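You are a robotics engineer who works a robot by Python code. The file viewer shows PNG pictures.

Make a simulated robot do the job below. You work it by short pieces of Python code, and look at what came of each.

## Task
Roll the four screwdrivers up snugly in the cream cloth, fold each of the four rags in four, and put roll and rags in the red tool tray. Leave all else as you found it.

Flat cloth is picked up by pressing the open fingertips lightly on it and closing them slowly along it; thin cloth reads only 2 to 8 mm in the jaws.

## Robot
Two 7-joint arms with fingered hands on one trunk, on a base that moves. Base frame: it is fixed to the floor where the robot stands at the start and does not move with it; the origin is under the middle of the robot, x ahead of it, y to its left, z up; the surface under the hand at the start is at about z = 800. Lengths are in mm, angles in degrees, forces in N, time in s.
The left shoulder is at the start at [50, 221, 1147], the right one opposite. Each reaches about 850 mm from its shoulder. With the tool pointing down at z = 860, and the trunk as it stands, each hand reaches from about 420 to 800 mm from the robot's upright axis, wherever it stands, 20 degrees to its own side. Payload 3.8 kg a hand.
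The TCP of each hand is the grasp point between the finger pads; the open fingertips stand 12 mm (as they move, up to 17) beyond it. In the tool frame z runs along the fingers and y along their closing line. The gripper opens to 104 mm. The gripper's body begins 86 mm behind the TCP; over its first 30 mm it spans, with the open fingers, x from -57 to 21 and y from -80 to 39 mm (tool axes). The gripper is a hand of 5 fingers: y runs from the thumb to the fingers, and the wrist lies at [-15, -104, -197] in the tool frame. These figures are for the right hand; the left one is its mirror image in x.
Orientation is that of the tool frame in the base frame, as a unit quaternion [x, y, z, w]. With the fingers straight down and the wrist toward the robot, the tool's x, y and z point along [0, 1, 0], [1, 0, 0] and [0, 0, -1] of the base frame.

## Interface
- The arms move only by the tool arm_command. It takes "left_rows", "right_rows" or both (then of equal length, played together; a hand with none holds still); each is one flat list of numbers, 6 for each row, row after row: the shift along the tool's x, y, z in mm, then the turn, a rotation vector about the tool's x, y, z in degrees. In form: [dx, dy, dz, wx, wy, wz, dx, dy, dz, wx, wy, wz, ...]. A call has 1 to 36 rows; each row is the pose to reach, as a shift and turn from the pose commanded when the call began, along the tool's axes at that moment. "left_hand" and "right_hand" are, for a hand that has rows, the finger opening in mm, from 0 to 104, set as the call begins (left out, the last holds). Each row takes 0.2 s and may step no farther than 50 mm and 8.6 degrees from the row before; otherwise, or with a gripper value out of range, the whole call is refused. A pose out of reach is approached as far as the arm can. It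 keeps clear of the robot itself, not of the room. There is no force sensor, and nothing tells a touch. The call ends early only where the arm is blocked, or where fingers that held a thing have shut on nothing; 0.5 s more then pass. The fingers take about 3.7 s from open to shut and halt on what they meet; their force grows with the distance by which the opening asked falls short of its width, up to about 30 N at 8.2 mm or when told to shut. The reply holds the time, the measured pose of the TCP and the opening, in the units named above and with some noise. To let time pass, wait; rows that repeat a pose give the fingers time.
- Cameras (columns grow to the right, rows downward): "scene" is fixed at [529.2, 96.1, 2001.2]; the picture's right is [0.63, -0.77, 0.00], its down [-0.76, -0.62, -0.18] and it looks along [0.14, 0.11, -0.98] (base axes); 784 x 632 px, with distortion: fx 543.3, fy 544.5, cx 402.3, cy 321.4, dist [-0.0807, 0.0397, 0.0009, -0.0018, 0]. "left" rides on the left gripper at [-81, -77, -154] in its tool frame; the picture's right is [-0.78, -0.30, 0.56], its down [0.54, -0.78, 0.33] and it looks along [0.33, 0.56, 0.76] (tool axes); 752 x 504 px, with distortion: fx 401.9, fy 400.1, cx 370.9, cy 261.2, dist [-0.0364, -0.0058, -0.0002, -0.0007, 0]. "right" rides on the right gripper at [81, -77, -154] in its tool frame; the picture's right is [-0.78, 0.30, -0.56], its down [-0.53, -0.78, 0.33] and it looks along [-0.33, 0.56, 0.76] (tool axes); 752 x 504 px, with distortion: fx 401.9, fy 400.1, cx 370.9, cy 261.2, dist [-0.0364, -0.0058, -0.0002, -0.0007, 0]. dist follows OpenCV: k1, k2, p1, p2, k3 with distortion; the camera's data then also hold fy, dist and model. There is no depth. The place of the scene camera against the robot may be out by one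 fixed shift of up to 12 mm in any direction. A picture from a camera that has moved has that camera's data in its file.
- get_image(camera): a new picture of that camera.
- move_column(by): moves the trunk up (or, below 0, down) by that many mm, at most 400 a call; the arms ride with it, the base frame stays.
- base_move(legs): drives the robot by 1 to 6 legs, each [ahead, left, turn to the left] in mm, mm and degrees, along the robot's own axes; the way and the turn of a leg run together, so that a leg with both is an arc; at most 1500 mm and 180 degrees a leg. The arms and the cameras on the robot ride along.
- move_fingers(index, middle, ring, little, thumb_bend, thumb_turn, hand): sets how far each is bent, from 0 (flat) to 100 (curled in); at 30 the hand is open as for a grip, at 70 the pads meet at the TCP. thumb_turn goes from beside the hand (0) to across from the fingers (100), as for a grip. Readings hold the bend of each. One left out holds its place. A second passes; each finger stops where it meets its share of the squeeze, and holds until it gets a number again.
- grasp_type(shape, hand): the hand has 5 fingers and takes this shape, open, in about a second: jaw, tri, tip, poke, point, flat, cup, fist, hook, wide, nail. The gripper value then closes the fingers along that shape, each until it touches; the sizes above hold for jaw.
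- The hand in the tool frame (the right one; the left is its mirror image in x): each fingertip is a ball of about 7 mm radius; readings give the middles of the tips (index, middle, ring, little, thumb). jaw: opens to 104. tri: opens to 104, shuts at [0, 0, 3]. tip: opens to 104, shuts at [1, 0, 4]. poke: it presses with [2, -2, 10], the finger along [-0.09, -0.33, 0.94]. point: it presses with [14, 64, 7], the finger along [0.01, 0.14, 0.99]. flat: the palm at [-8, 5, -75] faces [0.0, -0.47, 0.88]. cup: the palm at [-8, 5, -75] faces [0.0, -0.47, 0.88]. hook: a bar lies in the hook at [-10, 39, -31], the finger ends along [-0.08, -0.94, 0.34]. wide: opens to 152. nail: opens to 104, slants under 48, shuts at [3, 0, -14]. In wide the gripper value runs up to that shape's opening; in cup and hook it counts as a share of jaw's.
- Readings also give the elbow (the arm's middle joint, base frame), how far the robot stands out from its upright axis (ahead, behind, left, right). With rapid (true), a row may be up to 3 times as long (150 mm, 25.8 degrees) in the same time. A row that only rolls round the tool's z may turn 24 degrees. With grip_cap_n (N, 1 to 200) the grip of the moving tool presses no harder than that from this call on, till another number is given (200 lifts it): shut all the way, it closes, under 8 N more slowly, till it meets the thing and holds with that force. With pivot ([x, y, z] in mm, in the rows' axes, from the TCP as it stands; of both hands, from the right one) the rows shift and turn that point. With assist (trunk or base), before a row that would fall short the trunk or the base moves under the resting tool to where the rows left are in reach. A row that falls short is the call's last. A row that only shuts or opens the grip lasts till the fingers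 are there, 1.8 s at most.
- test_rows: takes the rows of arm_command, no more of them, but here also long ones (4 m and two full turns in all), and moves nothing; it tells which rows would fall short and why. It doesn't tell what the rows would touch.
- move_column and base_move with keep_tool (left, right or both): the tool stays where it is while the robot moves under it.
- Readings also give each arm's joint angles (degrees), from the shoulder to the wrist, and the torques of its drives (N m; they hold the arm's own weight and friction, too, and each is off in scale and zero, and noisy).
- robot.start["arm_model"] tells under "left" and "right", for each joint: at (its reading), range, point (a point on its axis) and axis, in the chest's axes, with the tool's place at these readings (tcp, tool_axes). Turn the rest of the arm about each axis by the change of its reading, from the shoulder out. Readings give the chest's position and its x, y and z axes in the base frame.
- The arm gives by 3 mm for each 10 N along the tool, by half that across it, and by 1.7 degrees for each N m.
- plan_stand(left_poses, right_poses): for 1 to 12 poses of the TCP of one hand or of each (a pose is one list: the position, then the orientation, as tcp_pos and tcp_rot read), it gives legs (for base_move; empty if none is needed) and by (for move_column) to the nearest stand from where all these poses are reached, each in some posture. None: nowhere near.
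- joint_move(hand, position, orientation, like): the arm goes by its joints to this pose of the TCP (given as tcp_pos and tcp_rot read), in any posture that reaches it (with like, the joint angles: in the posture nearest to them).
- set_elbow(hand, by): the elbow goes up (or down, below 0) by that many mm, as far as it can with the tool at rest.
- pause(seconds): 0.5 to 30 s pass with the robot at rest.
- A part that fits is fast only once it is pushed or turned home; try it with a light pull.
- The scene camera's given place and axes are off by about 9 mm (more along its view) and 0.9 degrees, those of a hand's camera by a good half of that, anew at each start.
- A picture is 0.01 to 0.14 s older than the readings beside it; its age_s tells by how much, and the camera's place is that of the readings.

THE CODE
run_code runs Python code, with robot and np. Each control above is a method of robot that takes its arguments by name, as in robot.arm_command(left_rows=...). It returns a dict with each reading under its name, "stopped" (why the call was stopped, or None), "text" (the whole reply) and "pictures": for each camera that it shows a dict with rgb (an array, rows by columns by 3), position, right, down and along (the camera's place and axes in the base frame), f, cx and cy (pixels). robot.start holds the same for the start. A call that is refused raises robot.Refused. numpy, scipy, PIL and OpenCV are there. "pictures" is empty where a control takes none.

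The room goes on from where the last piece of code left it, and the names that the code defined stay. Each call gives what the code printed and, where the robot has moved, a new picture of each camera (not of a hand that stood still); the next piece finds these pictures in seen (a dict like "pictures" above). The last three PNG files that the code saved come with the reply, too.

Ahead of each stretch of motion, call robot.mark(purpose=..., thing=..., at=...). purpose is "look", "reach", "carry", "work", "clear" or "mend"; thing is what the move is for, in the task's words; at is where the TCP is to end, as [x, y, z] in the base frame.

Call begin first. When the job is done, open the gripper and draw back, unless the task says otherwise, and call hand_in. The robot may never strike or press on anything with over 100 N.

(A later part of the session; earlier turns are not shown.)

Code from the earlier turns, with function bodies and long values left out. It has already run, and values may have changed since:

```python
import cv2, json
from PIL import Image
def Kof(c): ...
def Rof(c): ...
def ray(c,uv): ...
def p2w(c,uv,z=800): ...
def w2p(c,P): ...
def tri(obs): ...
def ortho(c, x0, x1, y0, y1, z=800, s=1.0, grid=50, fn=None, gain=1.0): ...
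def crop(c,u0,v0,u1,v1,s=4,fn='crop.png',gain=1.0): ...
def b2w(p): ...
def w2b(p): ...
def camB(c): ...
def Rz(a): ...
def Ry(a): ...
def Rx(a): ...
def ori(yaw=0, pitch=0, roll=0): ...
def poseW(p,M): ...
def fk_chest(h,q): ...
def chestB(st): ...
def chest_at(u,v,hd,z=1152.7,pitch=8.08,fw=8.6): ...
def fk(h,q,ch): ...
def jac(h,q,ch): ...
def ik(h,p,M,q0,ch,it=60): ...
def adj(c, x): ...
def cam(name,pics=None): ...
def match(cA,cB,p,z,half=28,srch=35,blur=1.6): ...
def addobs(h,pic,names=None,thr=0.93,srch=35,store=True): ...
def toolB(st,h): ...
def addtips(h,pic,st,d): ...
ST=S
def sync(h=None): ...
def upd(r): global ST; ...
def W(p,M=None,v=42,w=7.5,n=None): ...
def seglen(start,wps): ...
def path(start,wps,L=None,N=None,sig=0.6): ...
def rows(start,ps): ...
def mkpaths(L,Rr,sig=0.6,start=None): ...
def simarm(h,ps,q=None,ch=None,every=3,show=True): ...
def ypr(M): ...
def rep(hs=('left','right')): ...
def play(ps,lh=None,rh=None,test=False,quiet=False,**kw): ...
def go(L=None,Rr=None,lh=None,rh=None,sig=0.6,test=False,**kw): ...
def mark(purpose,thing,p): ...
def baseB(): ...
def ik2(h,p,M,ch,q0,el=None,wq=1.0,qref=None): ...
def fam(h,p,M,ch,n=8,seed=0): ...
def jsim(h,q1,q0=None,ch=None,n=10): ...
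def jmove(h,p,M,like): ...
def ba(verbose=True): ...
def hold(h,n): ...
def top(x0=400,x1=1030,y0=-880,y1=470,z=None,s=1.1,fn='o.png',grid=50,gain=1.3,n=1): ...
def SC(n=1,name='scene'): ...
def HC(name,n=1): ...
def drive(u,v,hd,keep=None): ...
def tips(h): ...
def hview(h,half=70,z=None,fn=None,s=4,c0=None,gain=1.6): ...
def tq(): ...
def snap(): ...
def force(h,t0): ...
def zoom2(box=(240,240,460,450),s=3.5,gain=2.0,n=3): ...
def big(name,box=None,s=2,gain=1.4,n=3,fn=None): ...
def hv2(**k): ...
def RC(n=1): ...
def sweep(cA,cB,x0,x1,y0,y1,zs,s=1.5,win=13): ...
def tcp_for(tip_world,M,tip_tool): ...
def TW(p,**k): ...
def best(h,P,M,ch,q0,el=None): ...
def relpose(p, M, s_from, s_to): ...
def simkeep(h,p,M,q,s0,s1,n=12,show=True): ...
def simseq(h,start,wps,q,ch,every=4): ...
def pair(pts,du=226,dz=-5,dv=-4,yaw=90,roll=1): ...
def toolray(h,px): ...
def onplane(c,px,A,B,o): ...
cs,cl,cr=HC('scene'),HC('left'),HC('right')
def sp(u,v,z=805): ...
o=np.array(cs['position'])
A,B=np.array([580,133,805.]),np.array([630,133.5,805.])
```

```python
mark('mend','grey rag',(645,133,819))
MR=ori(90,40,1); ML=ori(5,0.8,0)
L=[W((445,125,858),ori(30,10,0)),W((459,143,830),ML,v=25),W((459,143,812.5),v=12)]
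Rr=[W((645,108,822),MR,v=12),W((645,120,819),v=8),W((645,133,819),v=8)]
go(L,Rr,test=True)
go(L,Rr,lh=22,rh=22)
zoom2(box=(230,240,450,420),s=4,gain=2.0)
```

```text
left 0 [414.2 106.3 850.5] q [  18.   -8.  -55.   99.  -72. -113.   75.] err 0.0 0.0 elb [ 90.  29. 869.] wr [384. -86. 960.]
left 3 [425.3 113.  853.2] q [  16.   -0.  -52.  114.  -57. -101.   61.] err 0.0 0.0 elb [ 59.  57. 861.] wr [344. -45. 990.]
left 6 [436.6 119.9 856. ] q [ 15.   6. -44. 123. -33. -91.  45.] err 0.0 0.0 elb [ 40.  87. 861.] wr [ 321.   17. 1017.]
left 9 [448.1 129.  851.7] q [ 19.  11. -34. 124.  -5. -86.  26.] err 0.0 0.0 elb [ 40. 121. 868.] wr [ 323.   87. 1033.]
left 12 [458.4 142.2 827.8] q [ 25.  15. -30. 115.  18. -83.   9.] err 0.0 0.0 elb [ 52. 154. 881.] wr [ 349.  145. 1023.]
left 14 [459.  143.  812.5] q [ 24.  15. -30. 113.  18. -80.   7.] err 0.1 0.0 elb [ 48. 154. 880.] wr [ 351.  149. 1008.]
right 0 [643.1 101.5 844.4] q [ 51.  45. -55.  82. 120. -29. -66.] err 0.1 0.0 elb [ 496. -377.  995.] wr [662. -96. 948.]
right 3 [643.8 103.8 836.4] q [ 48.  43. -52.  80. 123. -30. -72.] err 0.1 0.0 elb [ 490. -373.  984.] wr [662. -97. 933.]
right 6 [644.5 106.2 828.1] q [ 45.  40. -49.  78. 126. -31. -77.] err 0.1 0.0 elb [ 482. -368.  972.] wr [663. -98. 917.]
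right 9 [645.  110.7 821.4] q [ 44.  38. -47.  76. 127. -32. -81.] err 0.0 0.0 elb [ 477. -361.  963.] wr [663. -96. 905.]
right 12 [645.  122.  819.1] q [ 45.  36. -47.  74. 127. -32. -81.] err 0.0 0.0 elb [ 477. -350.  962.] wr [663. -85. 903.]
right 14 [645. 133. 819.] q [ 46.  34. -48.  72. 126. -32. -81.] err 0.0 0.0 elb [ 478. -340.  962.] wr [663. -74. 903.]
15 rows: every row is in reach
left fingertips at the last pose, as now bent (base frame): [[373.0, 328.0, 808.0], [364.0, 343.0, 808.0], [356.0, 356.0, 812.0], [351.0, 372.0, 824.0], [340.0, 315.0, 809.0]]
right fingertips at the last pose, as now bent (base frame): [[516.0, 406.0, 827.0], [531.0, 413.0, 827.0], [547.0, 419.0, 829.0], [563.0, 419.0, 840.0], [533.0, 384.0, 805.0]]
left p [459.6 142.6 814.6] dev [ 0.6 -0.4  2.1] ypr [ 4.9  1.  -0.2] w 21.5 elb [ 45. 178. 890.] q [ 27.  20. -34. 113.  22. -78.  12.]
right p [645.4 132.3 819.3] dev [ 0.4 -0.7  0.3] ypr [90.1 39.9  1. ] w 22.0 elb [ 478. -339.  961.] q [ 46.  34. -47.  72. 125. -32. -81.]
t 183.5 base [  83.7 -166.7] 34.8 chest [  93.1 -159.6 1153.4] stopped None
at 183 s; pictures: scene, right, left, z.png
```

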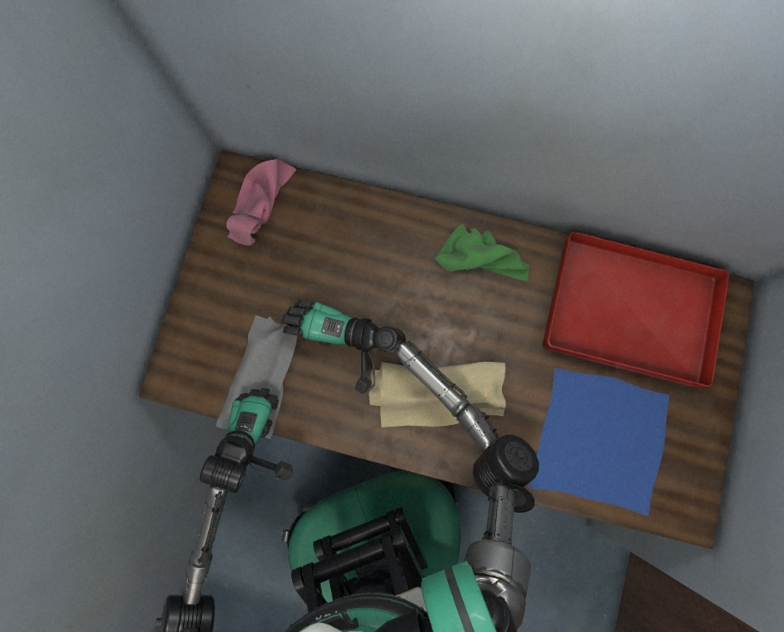

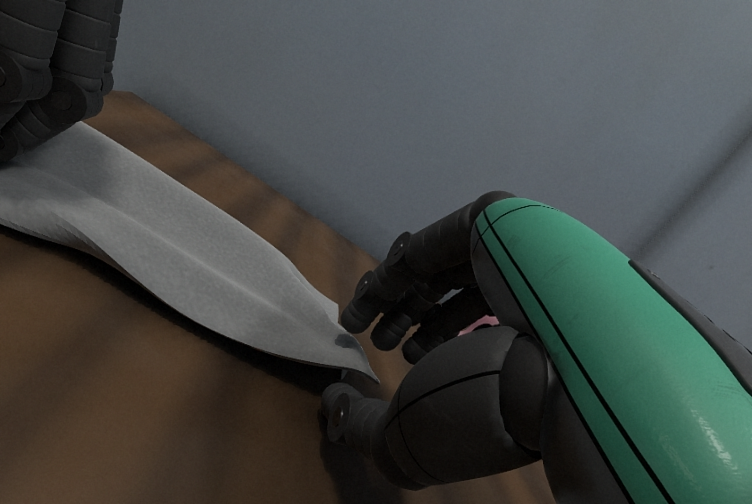

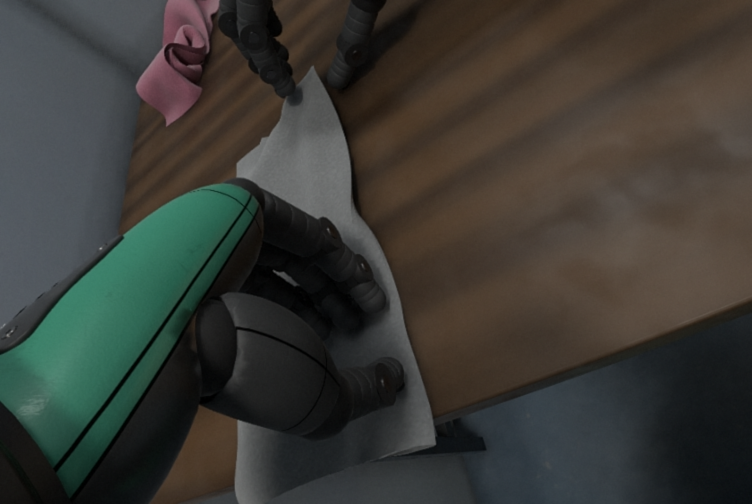

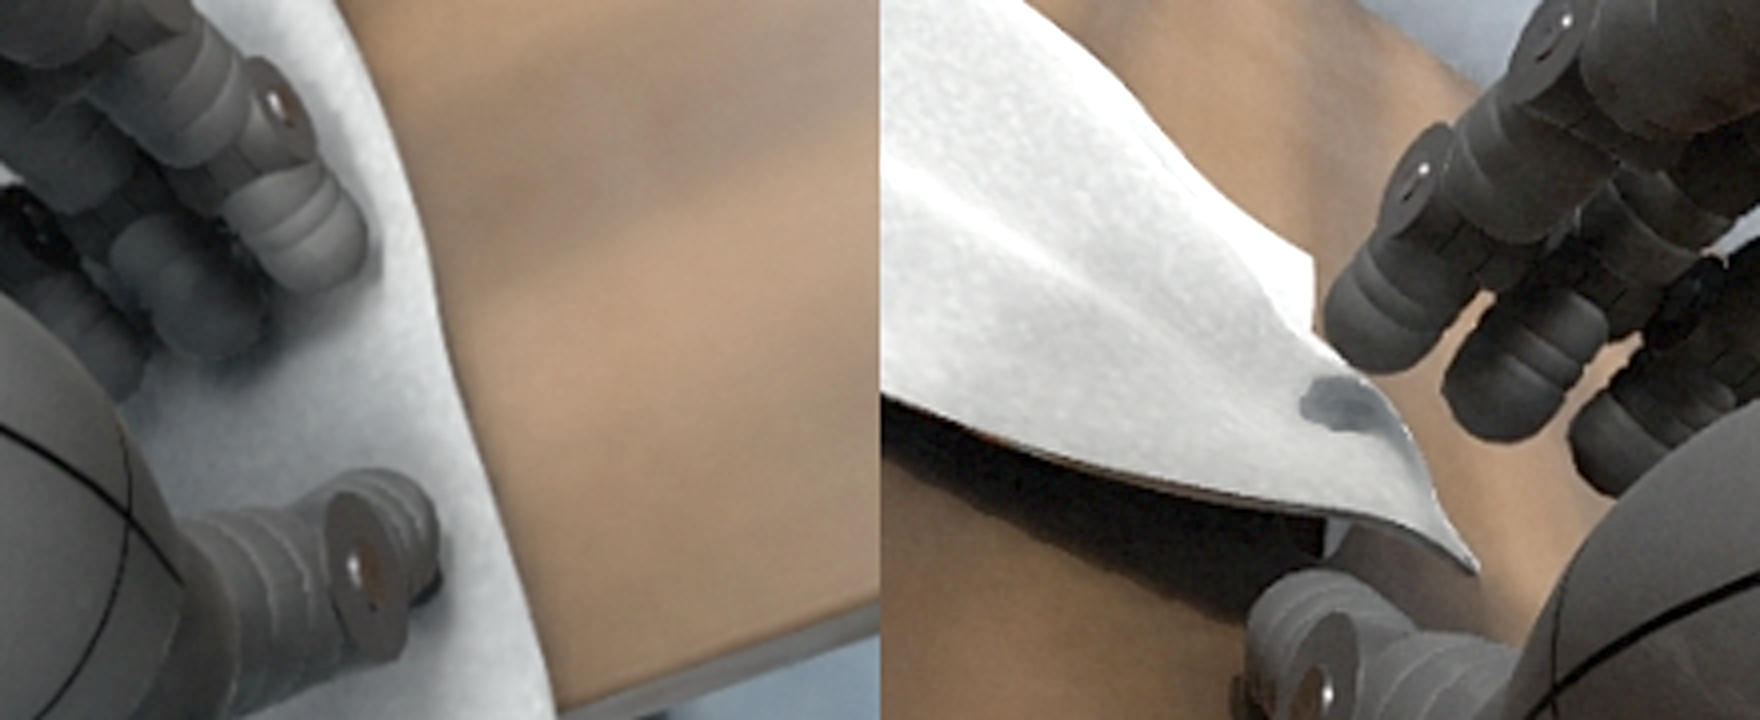

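```python
cs,cl,cr=HC('scene'),HC('left',3),HC('right',3)
def mk(c,pts,box,s=5,gain=2.2,fn='l.png'):
    im=c['rgb'][box[1]:box[3],box[0]:box[2]]; im=cv2.resize(im,None,fx=s,fy=s,interpolation=cv2.INTER_CUBIC); im=np.clip(im*float(gain),0,255).astype(np.uint8)
    for P in pts:
        q=w2p(c,np.array([P],float))[0]; cv2.circle(im,(int((q[0]-box[0]+.5)*s),int((q[1]-box[1]+.5)*s)),5,(255,0,0),-1)
    for x in range(box[0]//20*20+20,box[2],20): cv2.putText(im,str(x),(int((x-box[0])*s),12),0,0.4,(255,255,0),1); cv2.line(im,(int((x-box[0]+.5)*s),0),(int((x-box[0]+.5)*s),6),(255,255,0),1)
    for y in range(box[1]//20*20+20,box[3],20): cv2.putText(im,str(y),(8,int((y-box[1])*s)+4),0,0.4,(255,255,0),1); cv2.line(im,(0,int((y-box[1]+.5)*s)),(6,int((y-box[1]+.5)*s)),(255,255,0),1)
    Image.fromarray(im).save(fn); return im
mk(cl,tips('right'),(220,0,400,200))
print(tips('right').round(1)[[0,1,4]])
print(tri([(cl,np.array([313.,66])),(cr,np.array([380.,383]))]))
```

```text
[[639.2 148.6 828.4]
 [656.4 147.1 827.5]
 [644.6 120.2 804.2]]
(array([663.5, 131.4, 817.2]), [array([5.4, 4.5]), array([ 8.5, -6.2])])
at 183 s; pictures: l.png
```

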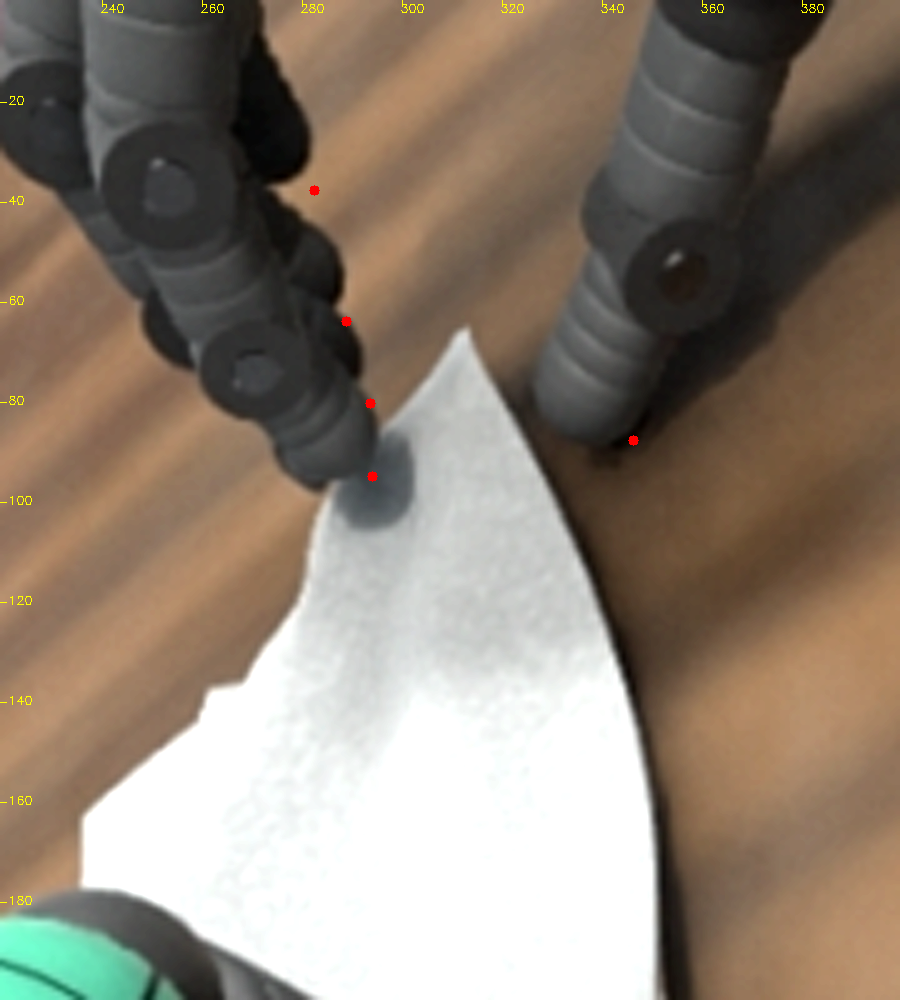

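```python
go(None,[W((641,141.5,819),v=8)],quiet=True)
go(None,[hold('right',5)],rh=0,sig=0,grip_cap_n=25)
L=[W((455,135,812.5),v=20),W((452,122,812.5),v=20)]
Rr=[W((631,130,860),ori(90,32,1),v=20),W((610,120,900),ori(90,25,1),v=20)]
go(L,Rr)
print(ST['right_fingertips'])
```

```text
right p [641.9 141.  818.8] dev [ 0.9 -0.5 -0.2] ypr [90.1 39.9  1. ] w 0.0 elb [ 478. -333.  960.] q [ 47.  33. -48.  71. 124. -32. -80.]
t 187.4 base [  83.7 -166.7] 34.8 chest [  93.4 -159.4 1153.4] stopped None
left p [453.2 122.  814.2] dev [ 1.2 -0.   1.7] ypr [ 4.9  1.1 -0. ] w 11.5 elb [ 42. 171. 886.] q [ 25.  19. -36. 116.  19. -80.  14.]
right p [610.3 119.4 899.8] dev [ 0.3 -0.6 -0.2] ypr [90.  24.9  1.1] w 0.0 elb [ 529. -370. 1062.] q [ 72.  49. -74.  93. 100. -28. -30.]
t 189.1 base [  83.7 -166.7] 34.8 chest [  93.4 -159.3 1153.4] stopped None
[[5.9, 5.3, 5.1], [-10.4, 3.7, 4.4], [-28.2, 0.3, 1.3], [-42.9, 1.5, -11.5], [1.0, -6.1, 4.0]]
at 189 s; pictures: scene, right, left
```

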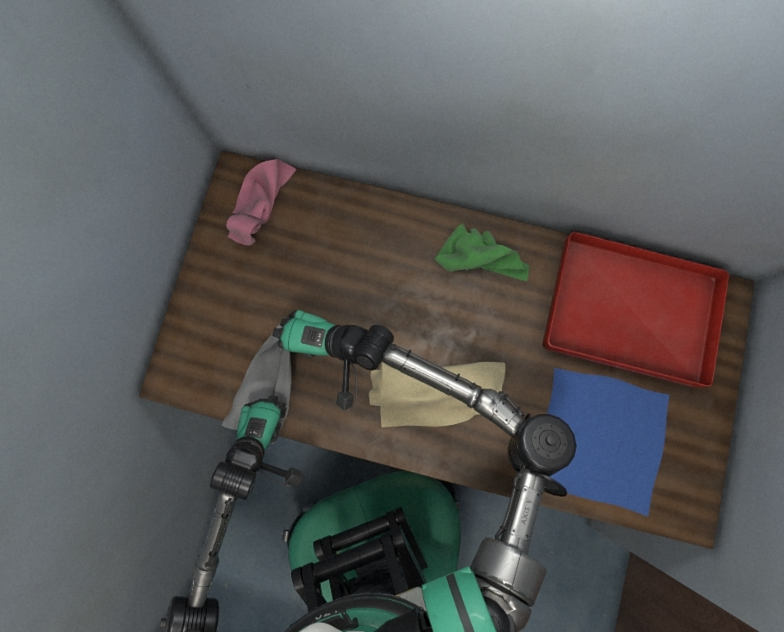

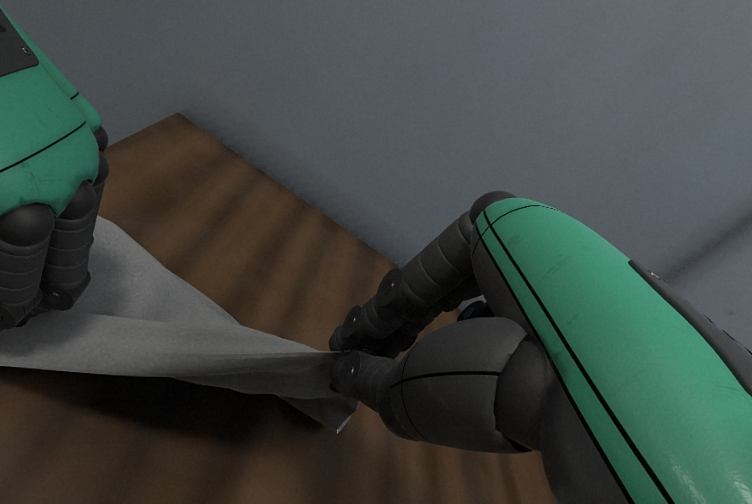

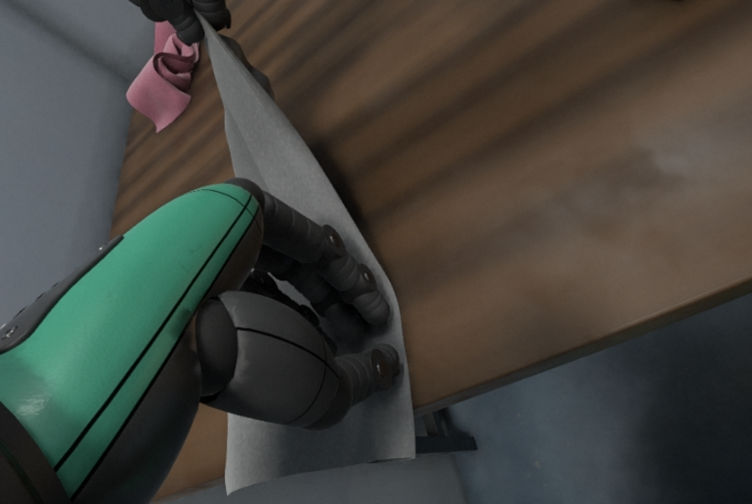

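```python
cs,cl,cr=HC('scene',3),HC('left',3),HC('right',3)
mk(cr,[],(150,290,400,470),s=4,gain=2.5,fn='r.png'); mk(cl,[],(150,0,400,220),s=4,gain=2.5,fn='l.png')
top(360,720,0,300,s=2.5,n=3,z=805)
for z in (796,810,825): print(p2w(cr,np.array((338,432.)),z).round(),p2w(cr,np.array((240,324.)),z).round(),p2w(cl,np.array((271,90.)),z+5).round())
```

```text
[669. 158. 796.] [578. 203. 796.] [714. 169. 801.]
[660. 147. 810.] [575. 189. 810.] [685. 158. 815.]
[651. 135. 825.] [572. 174. 825.] [655. 146. 830.]
at 189 s; pictures: r.png, l.png, o.png
```

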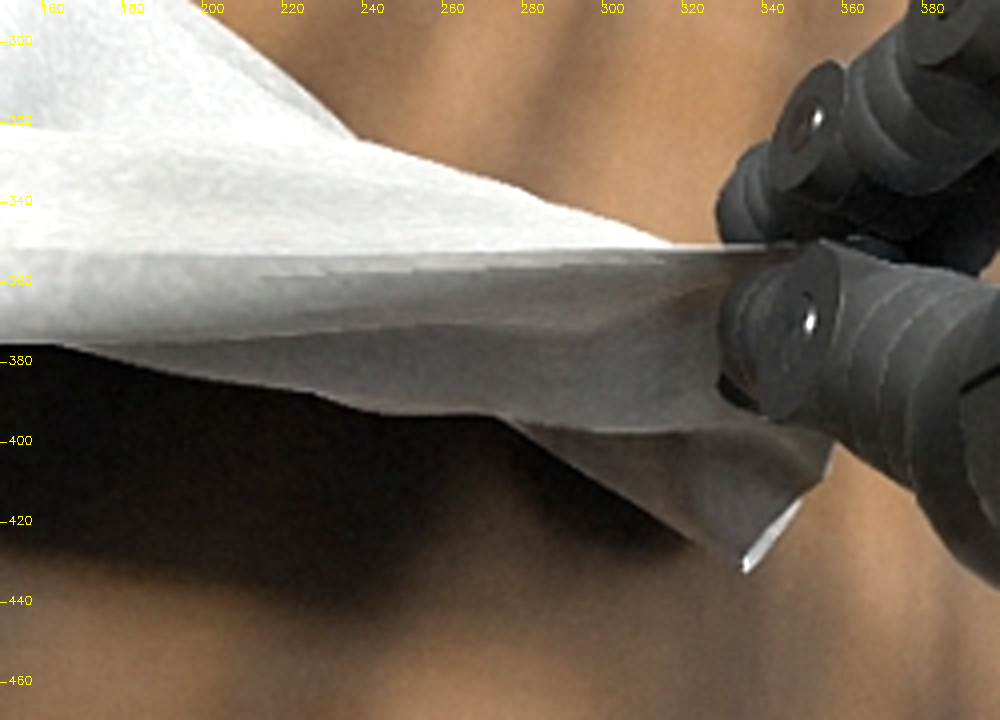

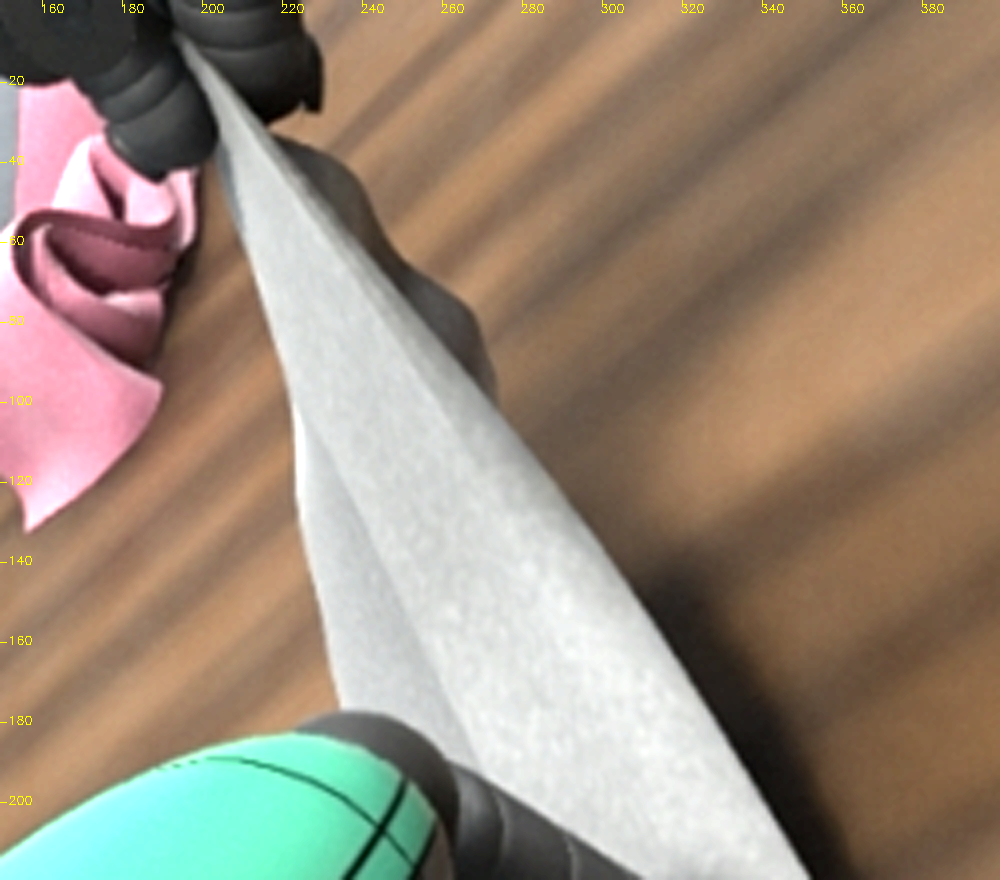

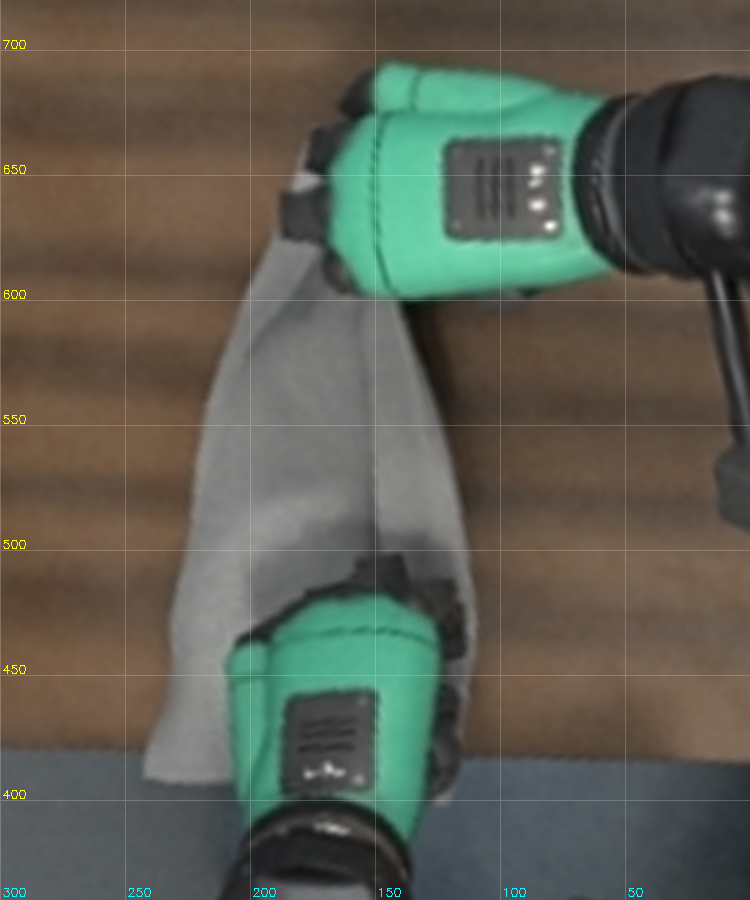

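```python
mark('work','grey rag',(626,38,814))
L=[W((447,88,812.5),v=20),W((444,60,812.5),v=20),W((443,48,812.5),v=20)]
Rr=[W((607,82,888),ori(90,24,1),v=20),W((619,52,850),ori(90,24,1),v=20),W((626,38,813),ori(90,24,1),v=18)]
go(L,Rr)
top(360,720,-40,260,s=2.5,n=3,z=805)
```

```text
left p [444.1  48.7 813.5] dev [1.1 0.7 1. ] ypr [ 4.9  1.  -0.1] w 12.0 elb [ 48. 143. 876.] q [ 23.  14. -44. 120.   9. -83.  21.]
right p [626.6  37.8 812.5] dev [ 0.6 -0.2 -0.5] ypr [90.1 24.   1.1] w 0.0 elb [ 501. -423. 1032.] q [ 55.  56. -67.  92. 116. -27. -56.]
t 191.3 base [  83.7 -166.7] 34.8 chest [  93.3 -159.3 1153.6] stopped None
at 191 s; pictures: scene, right, left, o.png
```

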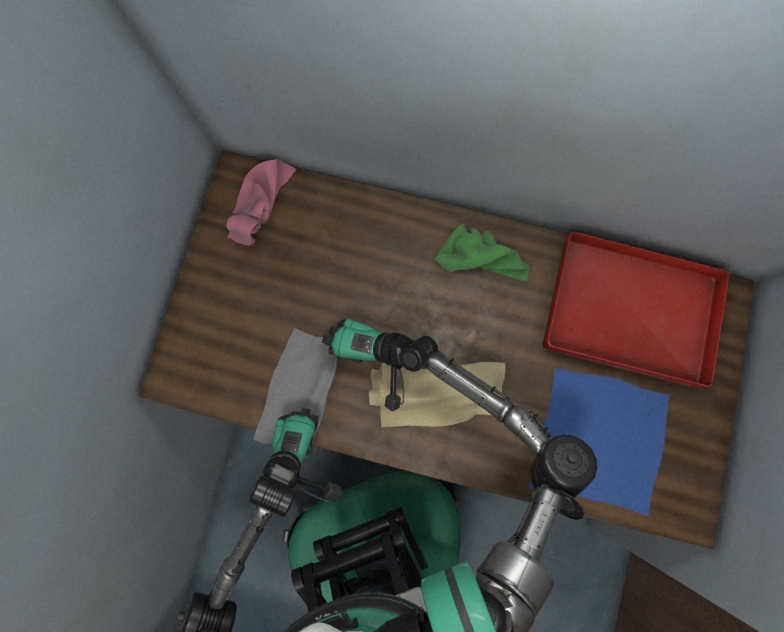

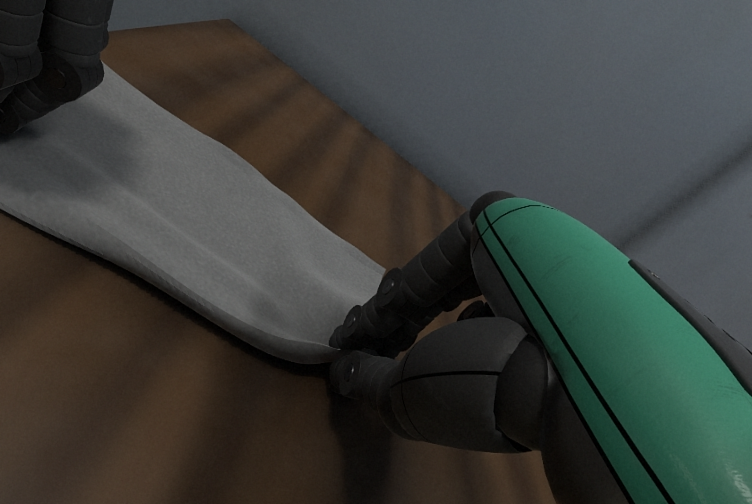

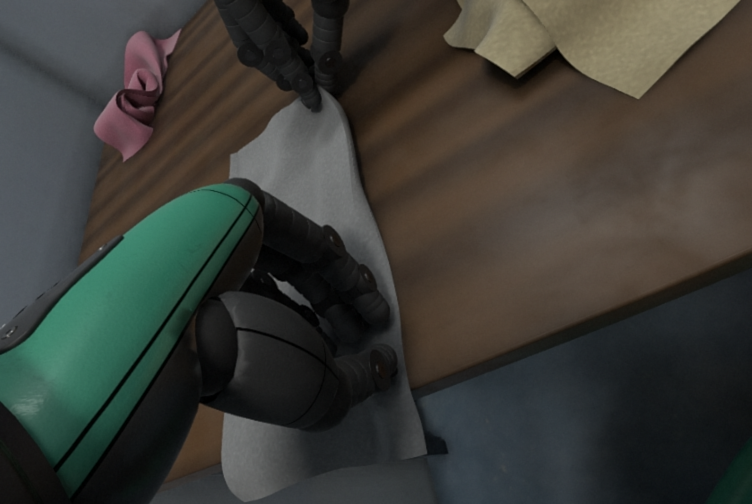

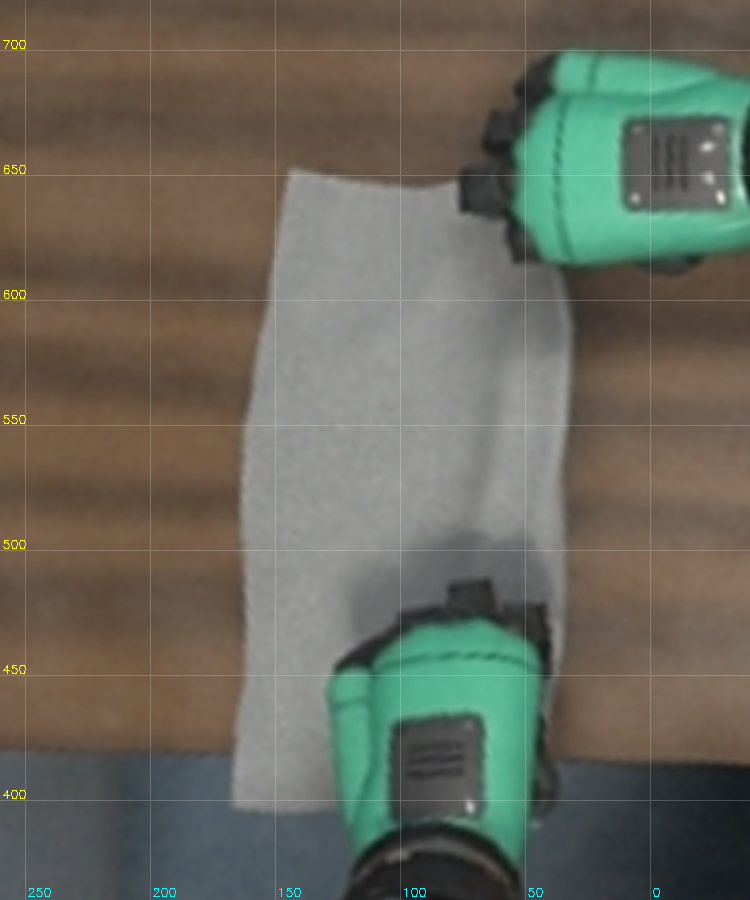

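```python
mark('reach','grey rag',(412,104,803))
ML=ori(0,42,0)
L=[W((441,52,832),v=15),W((400,85,838),ori(2,25,0),v=30),W((382,104,808),ML,v=25),W((396,104,801),v=12)]
Rr=[W((626,32,815),n=2),W((628,5,826),v=20),W((640,-40,875),v=35),hold('right',1)]
Rr[-1]=W((645,-50,885),v=35)
go(L,Rr,test=True)
go(L,Rr,lh=32,rh=24)
big('left',box=(200,200,600,504),s=2.5,gain=2.2)
```

```text
left 0 [442.4  49.1 817.9] q [ 24.  14. -44. 120.   9. -84.  21.] err 0.0 0.0 elb [ 48. 144. 877.] wr [ 334.   55. 1014.]
left 3 [422.9  66.6 834.6] q [ 16.  24. -41. 130.   8. -72.  21.] err 0.0 0.0 elb [-10. 159. 879.] wr [ 280.   73. 1007.]
left 6 [391.2  94.4 823.1] q [ -7.  38. -31. 134.  -2. -30.  26.] err 0.1 0.0 elb [-129.  162.  911.] wr [195. 106. 930.]
left 9 [396. 104. 801.] q [-12.  35. -28. 126.  -7. -12.  27.] err 0.1 0.0 elb [-141.  139.  908.] wr [186. 119. 878.]
right 0 [626.   36.3 813.6] q [ 55.  57. -67.  92. 116. -27. -56.] err 0.0 0.0 elb [ 501. -424. 1033.] wr [ 644. -139.  951.]
right 3 [626.9  20.1 819.9] q [ 54.  60. -66.  94. 118. -27. -57.] err 0.1 0.0 elb [ 497. -438. 1039.] wr [ 645. -155.  957.]
right 6 [634.  -17.3 850.3] q [ 53.  67. -62.  99. 122. -30. -59.] err 0.0 0.0 elb [ 489. -469. 1061.] wr [ 652. -193.  988.]
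right 9 [645. -50. 885.] q [ 53.  74. -59. 101. 128. -34. -61.] err 0.1 0.0 elb [ 480. -492. 1084.] wr [ 663. -225. 1023.]
10 rows: every row is in reach
left fingertips at the last pose, as now bent (base frame): [[327.0, 262.0, 806.0], [319.0, 277.0, 806.0], [308.0, 289.0, 805.0], [295.0, 300.0, 815.0], [308.0, 259.0, 791.0]]
right fingertips at the last pose, as now bent (base frame): [[597.0, 232.0, 882.0], [612.0, 238.0, 883.0], [631.0, 242.0, 884.0], [646.0, 245.0, 896.0], [606.0, 225.0, 879.0]]
left p [396.2 103.1 800.1] dev [ 0.2 -0.9 -0.9] ypr [-0.2 42.1  0.1] w 31.0 elb [-141.  140.  908.] q [-12.  35. -28. 126.  -7. -11.  26.]
right p [645.2 -50.3 884.3] dev [ 0.2 -0.3 -0.7] ypr [90.  24.1  1.1] w 23.2 elb [ 480. -492. 1084.] q [ 53.  74. -59. 101. 128. -34. -61.]
t 193.8 base [  83.7 -166.7] 34.8 chest [  93.9 -159.3 1153.8] stopped None
at 194 s; pictures: scene, right, left, left.png
```

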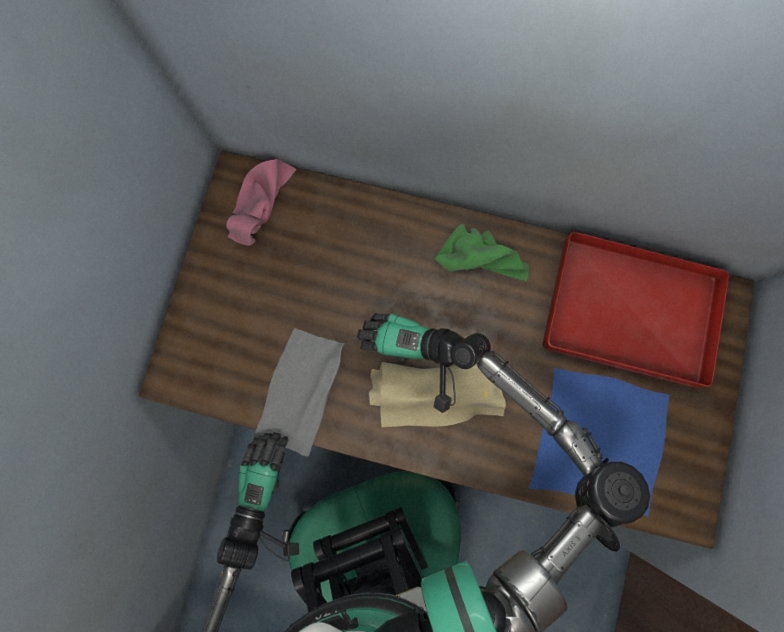

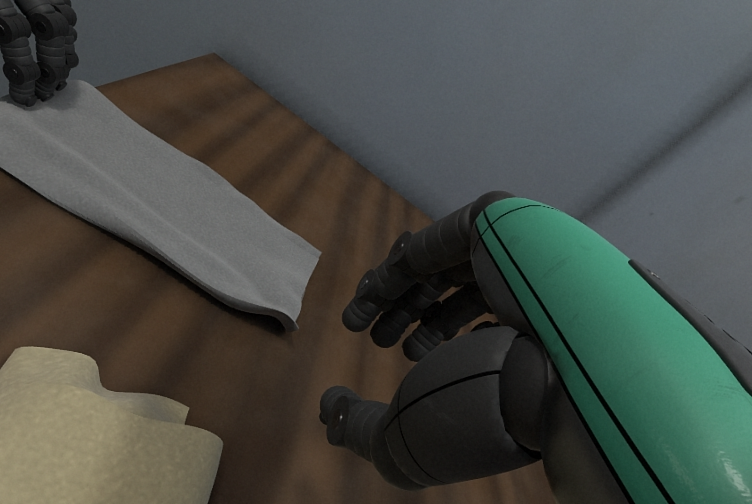

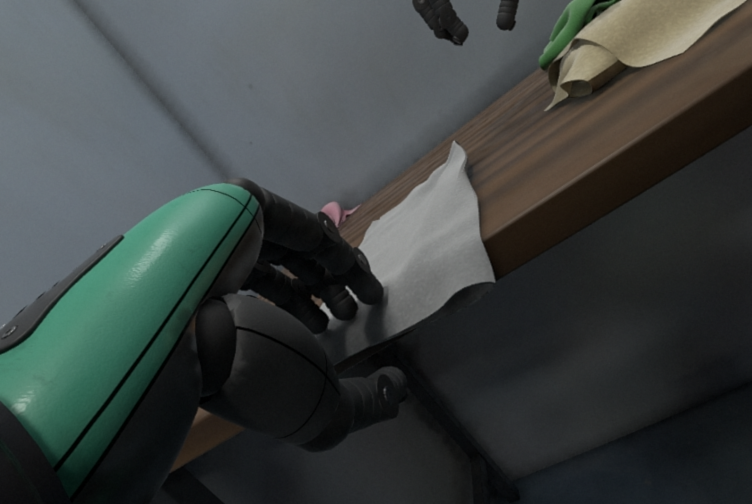

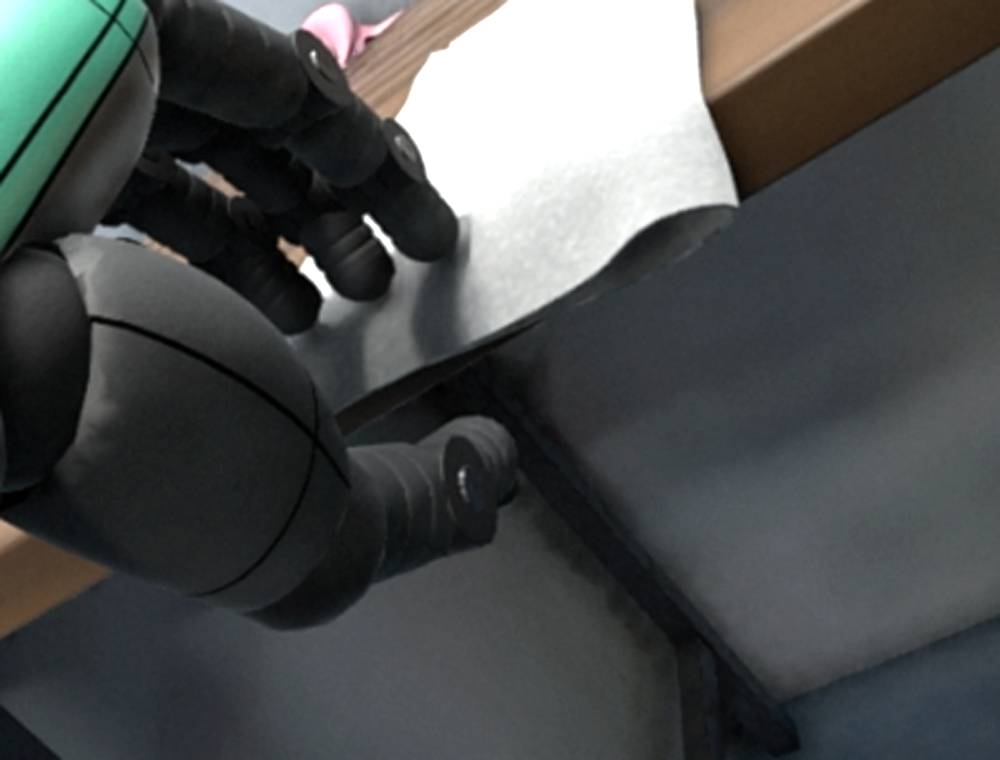

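```python
cs,cl,cr=HC('scene',3),HC('left',2),HC('right',2)
def onu(c,px,u):
    d=ray(c,np.array(px,float))[0]; p=np.array(c['position']); return p+d*((u-p[0])/d[0])
for px in [(360,351),(395,337),(430,318),(494,283),(400,342)]: print(px,onu(cl,px,394).round(1))
print('bench edge',p2w(cl,np.array((520,215.)),800.5).round(),p2w(cl,np.array((600,172.)),800.5).round(),onu(cl,(600,172),418).round())
top(360,720,-40,260,s=2.5,n=3,z=803)
print(tips('left').round(1))
```

```text
(360, 351) [394.  112.2 797.3]
(395, 337) [394.   94.1 794.4]
(430, 318) [394.   75.5 793.7]
(494, 283) [394.   44.4 792.5]
(400, 342) [394.   93.7 791.1]
bench edge [426.  20. 800.] [417. -15. 800.] [418. -15. 800.]
[[415.5  97.  812.8]
 [416.7 113.9 812.4]
 [413.2 129.8 815.9]
 [405.5 145.3 826.4]
 [381.1 103.1 782.3]]
at 194 s; pictures: o.png
```

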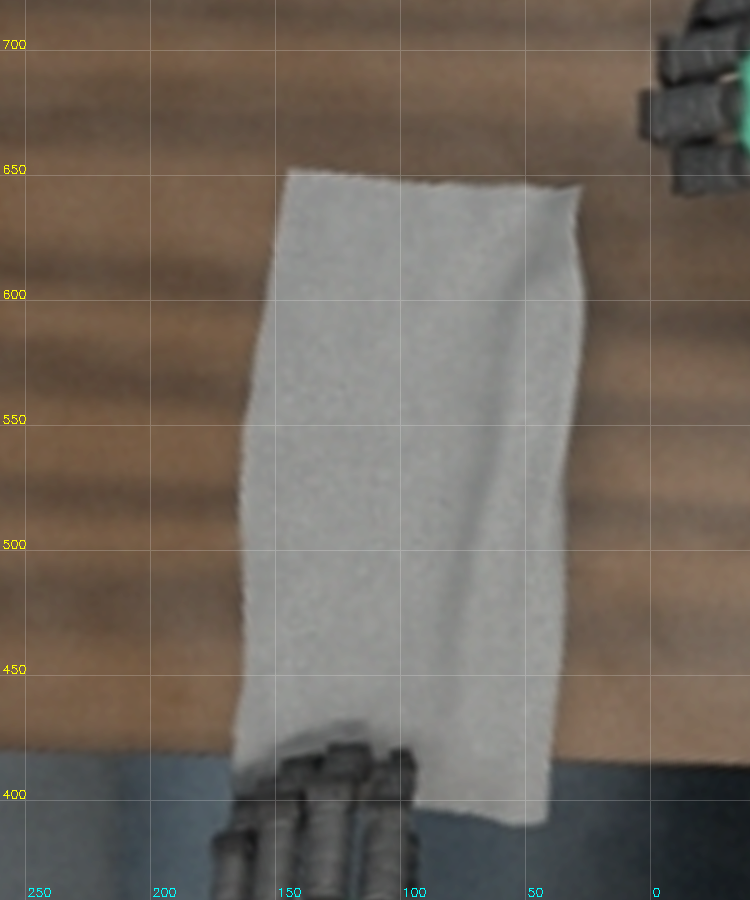

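```python
go([W((423,103,800),v=12)],lh=37,quiet=True)
mark('work','grey rag',(632,88,820))
go([W((411,103,811),n=4),W((411,103,812),n=2)],lh=0,sig=0,grip_cap_n=25)
big('left',box=(200,200,600,504),s=2.5,gain=2.2)
print(ST['left_fingertips'])
```

```text
left p [412.  102.4 812.9] dev [ 1.  -0.6  0.9] ypr [-0.3 42.3  0. ] w 0.0 elb [-126.  146.  903.] q [ -8.  35. -30. 126.  -6. -15.  26.]
t 196.9 base [  83.7 -166.7] 34.8 chest [  93.6 -159.7 1153.8] stopped None
[[-6.2, 3.7, 4.6], [11.9, 4.6, 6.0], [28.3, 0.7, -0.5], [42.7, 6.4, -11.8], [0.4, -11.3, 5.2]]
at 197 s; pictures: scene, left, left.png
```

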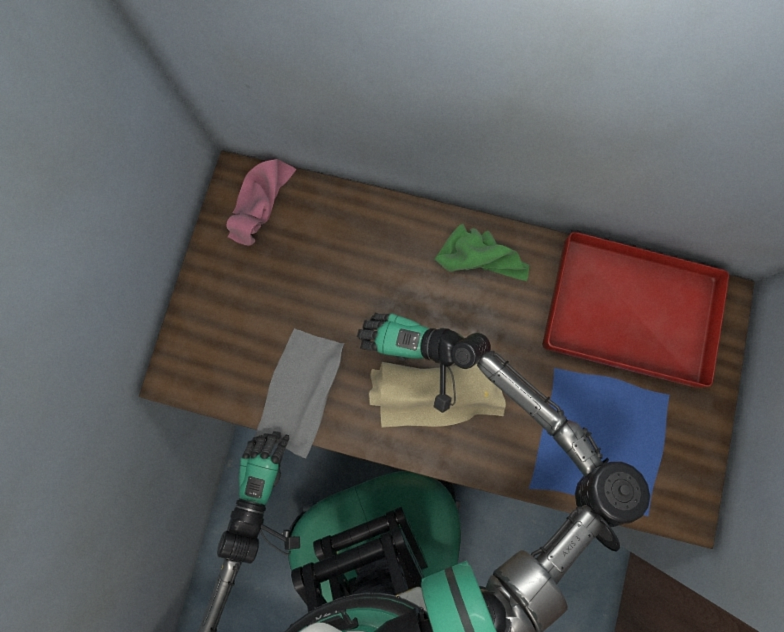

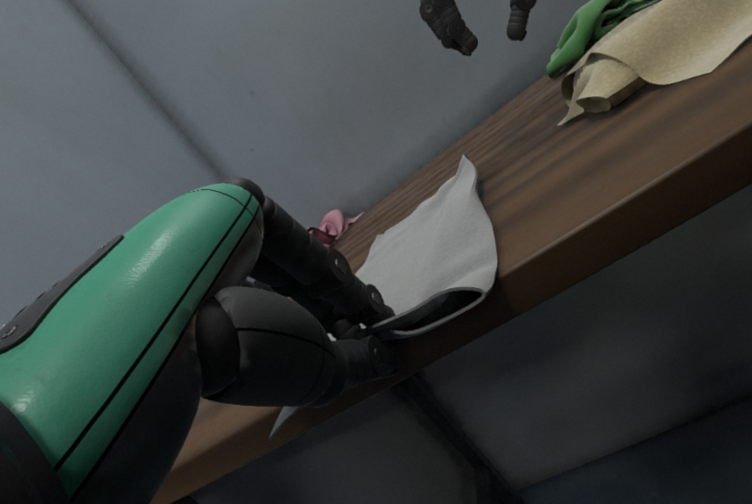

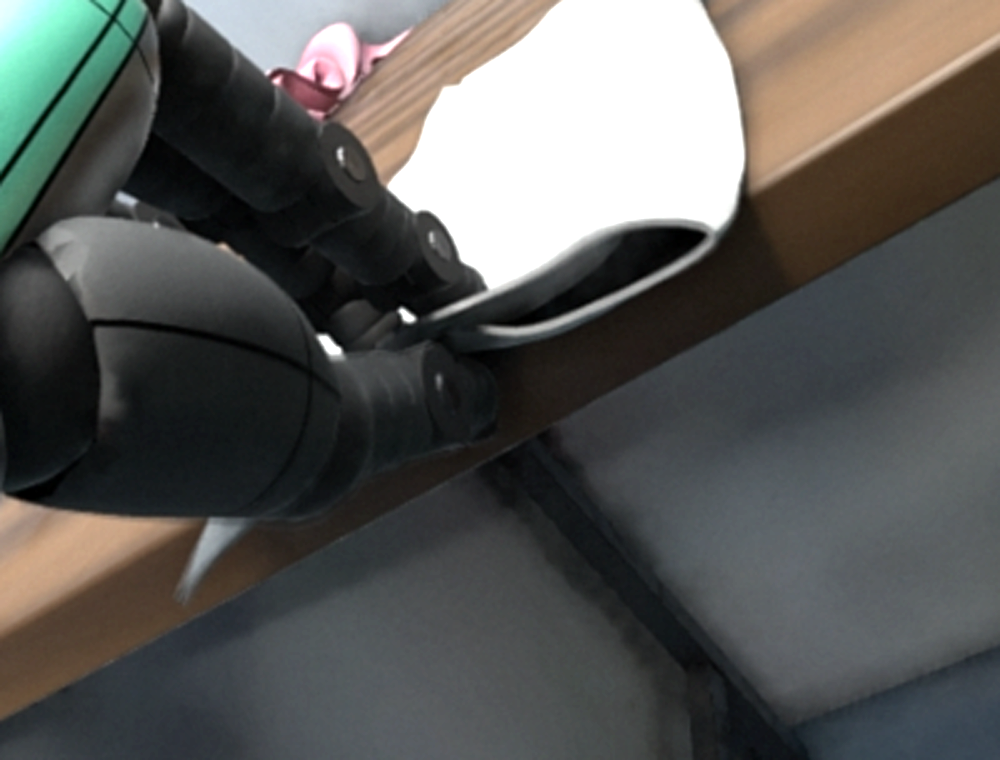

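```python
L=[W((420,102,845),ori(-1,38,0),v=20),W((465,99,895),ori(-2,27,0),v=28),W((525,95,912),ori(-3,14,0),v=28),W((580,91,885),ori(-4,3,0),v=25)]
go(L)
top(360,720,-40,260,s=2.5,n=3,z=803)
```

```text
left p [580.3  90.4 884.4] dev [ 0.3 -0.6 -0.6] ypr [-4.1  2.9  0. ] w 0.0 elb [170. 205. 971.] q [ 57.  11. -51.  91.  35. -74.  16.]
t 200.3 base [  83.7 -166.7] 34.8 chest [  93.8 -159.3 1153.3] stopped None
at 200 s; pictures: scene, left, o.png
```

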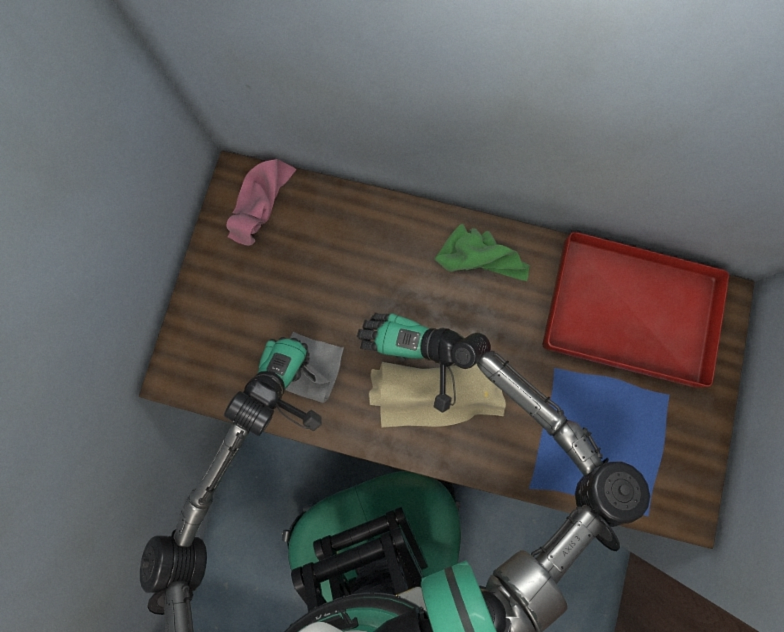

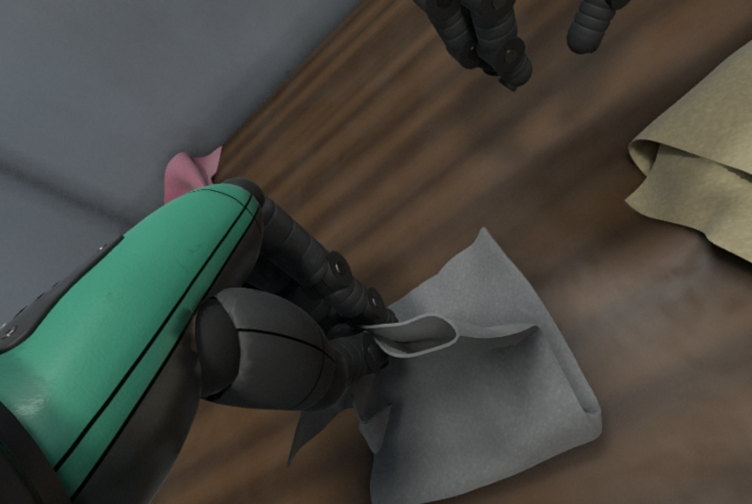

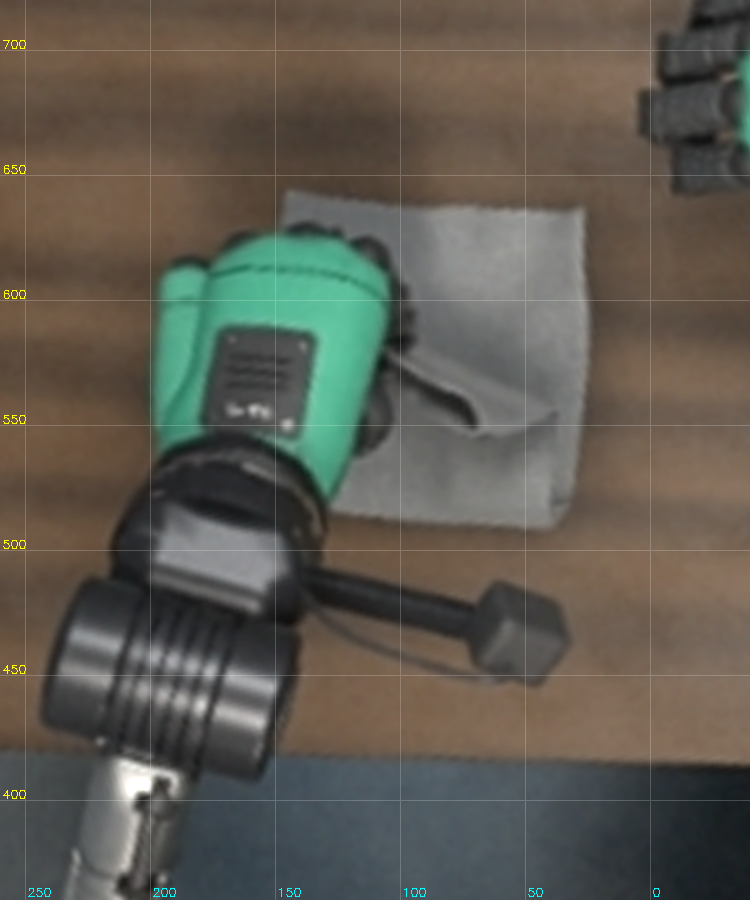

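```python
L=[W((604,89,860),ori(-4,-8,0),v=20),W((620,87,836),ori(-4,-16,0),v=15)]
go(L,test=True); go(L)
top(460,720,-10,220,s=3.5,n=3,z=808); big('right',box=(0,60,400,380),s=2.5,gain=2.0)
```

```text
left 0 [587.2  90.4 877.5] q [ 59.   9. -52.  86.  36. -75.  15.] err 0.0 0.0 elb [182. 199. 978.] wr [ 485.  113. 1075.]
left 3 [615.7  87.5 842.5] q [ 68.  -5. -54.  57.  40. -78.   8.] err 0.0 0.0 elb [ 239.  154. 1020.] wr [ 563.  106. 1059.]
left 4 [620.  87. 836.] q [ 70.  -8. -54.  50.  41. -77.   6.] err 0.0 0.0 elb [ 249.  143. 1030.] wr [ 575.  105. 1054.]
5 rows: every row is in reach
left fingertips at the last pose, as now bent (base frame): [[529.0, 337.0, 831.0], [521.0, 356.0, 830.0], [515.0, 369.0, 835.0], [513.0, 384.0, 847.0], [517.0, 343.0, 834.0]]
left p [620.   86.9 835.4] dev [ 0.  -0.1 -0.6] ypr [ -3.9 -16.1  -0.1] w 0.0 elb [ 249.  151. 1037.] q [ 72.  -6. -59.  50.  46. -76.   8.]
t 202.2 base [  83.7 -166.7] 34.8 chest [  93.8 -159.2 1153.8] stopped None
at 202 s; pictures: scene, left, o.png, right.png
```

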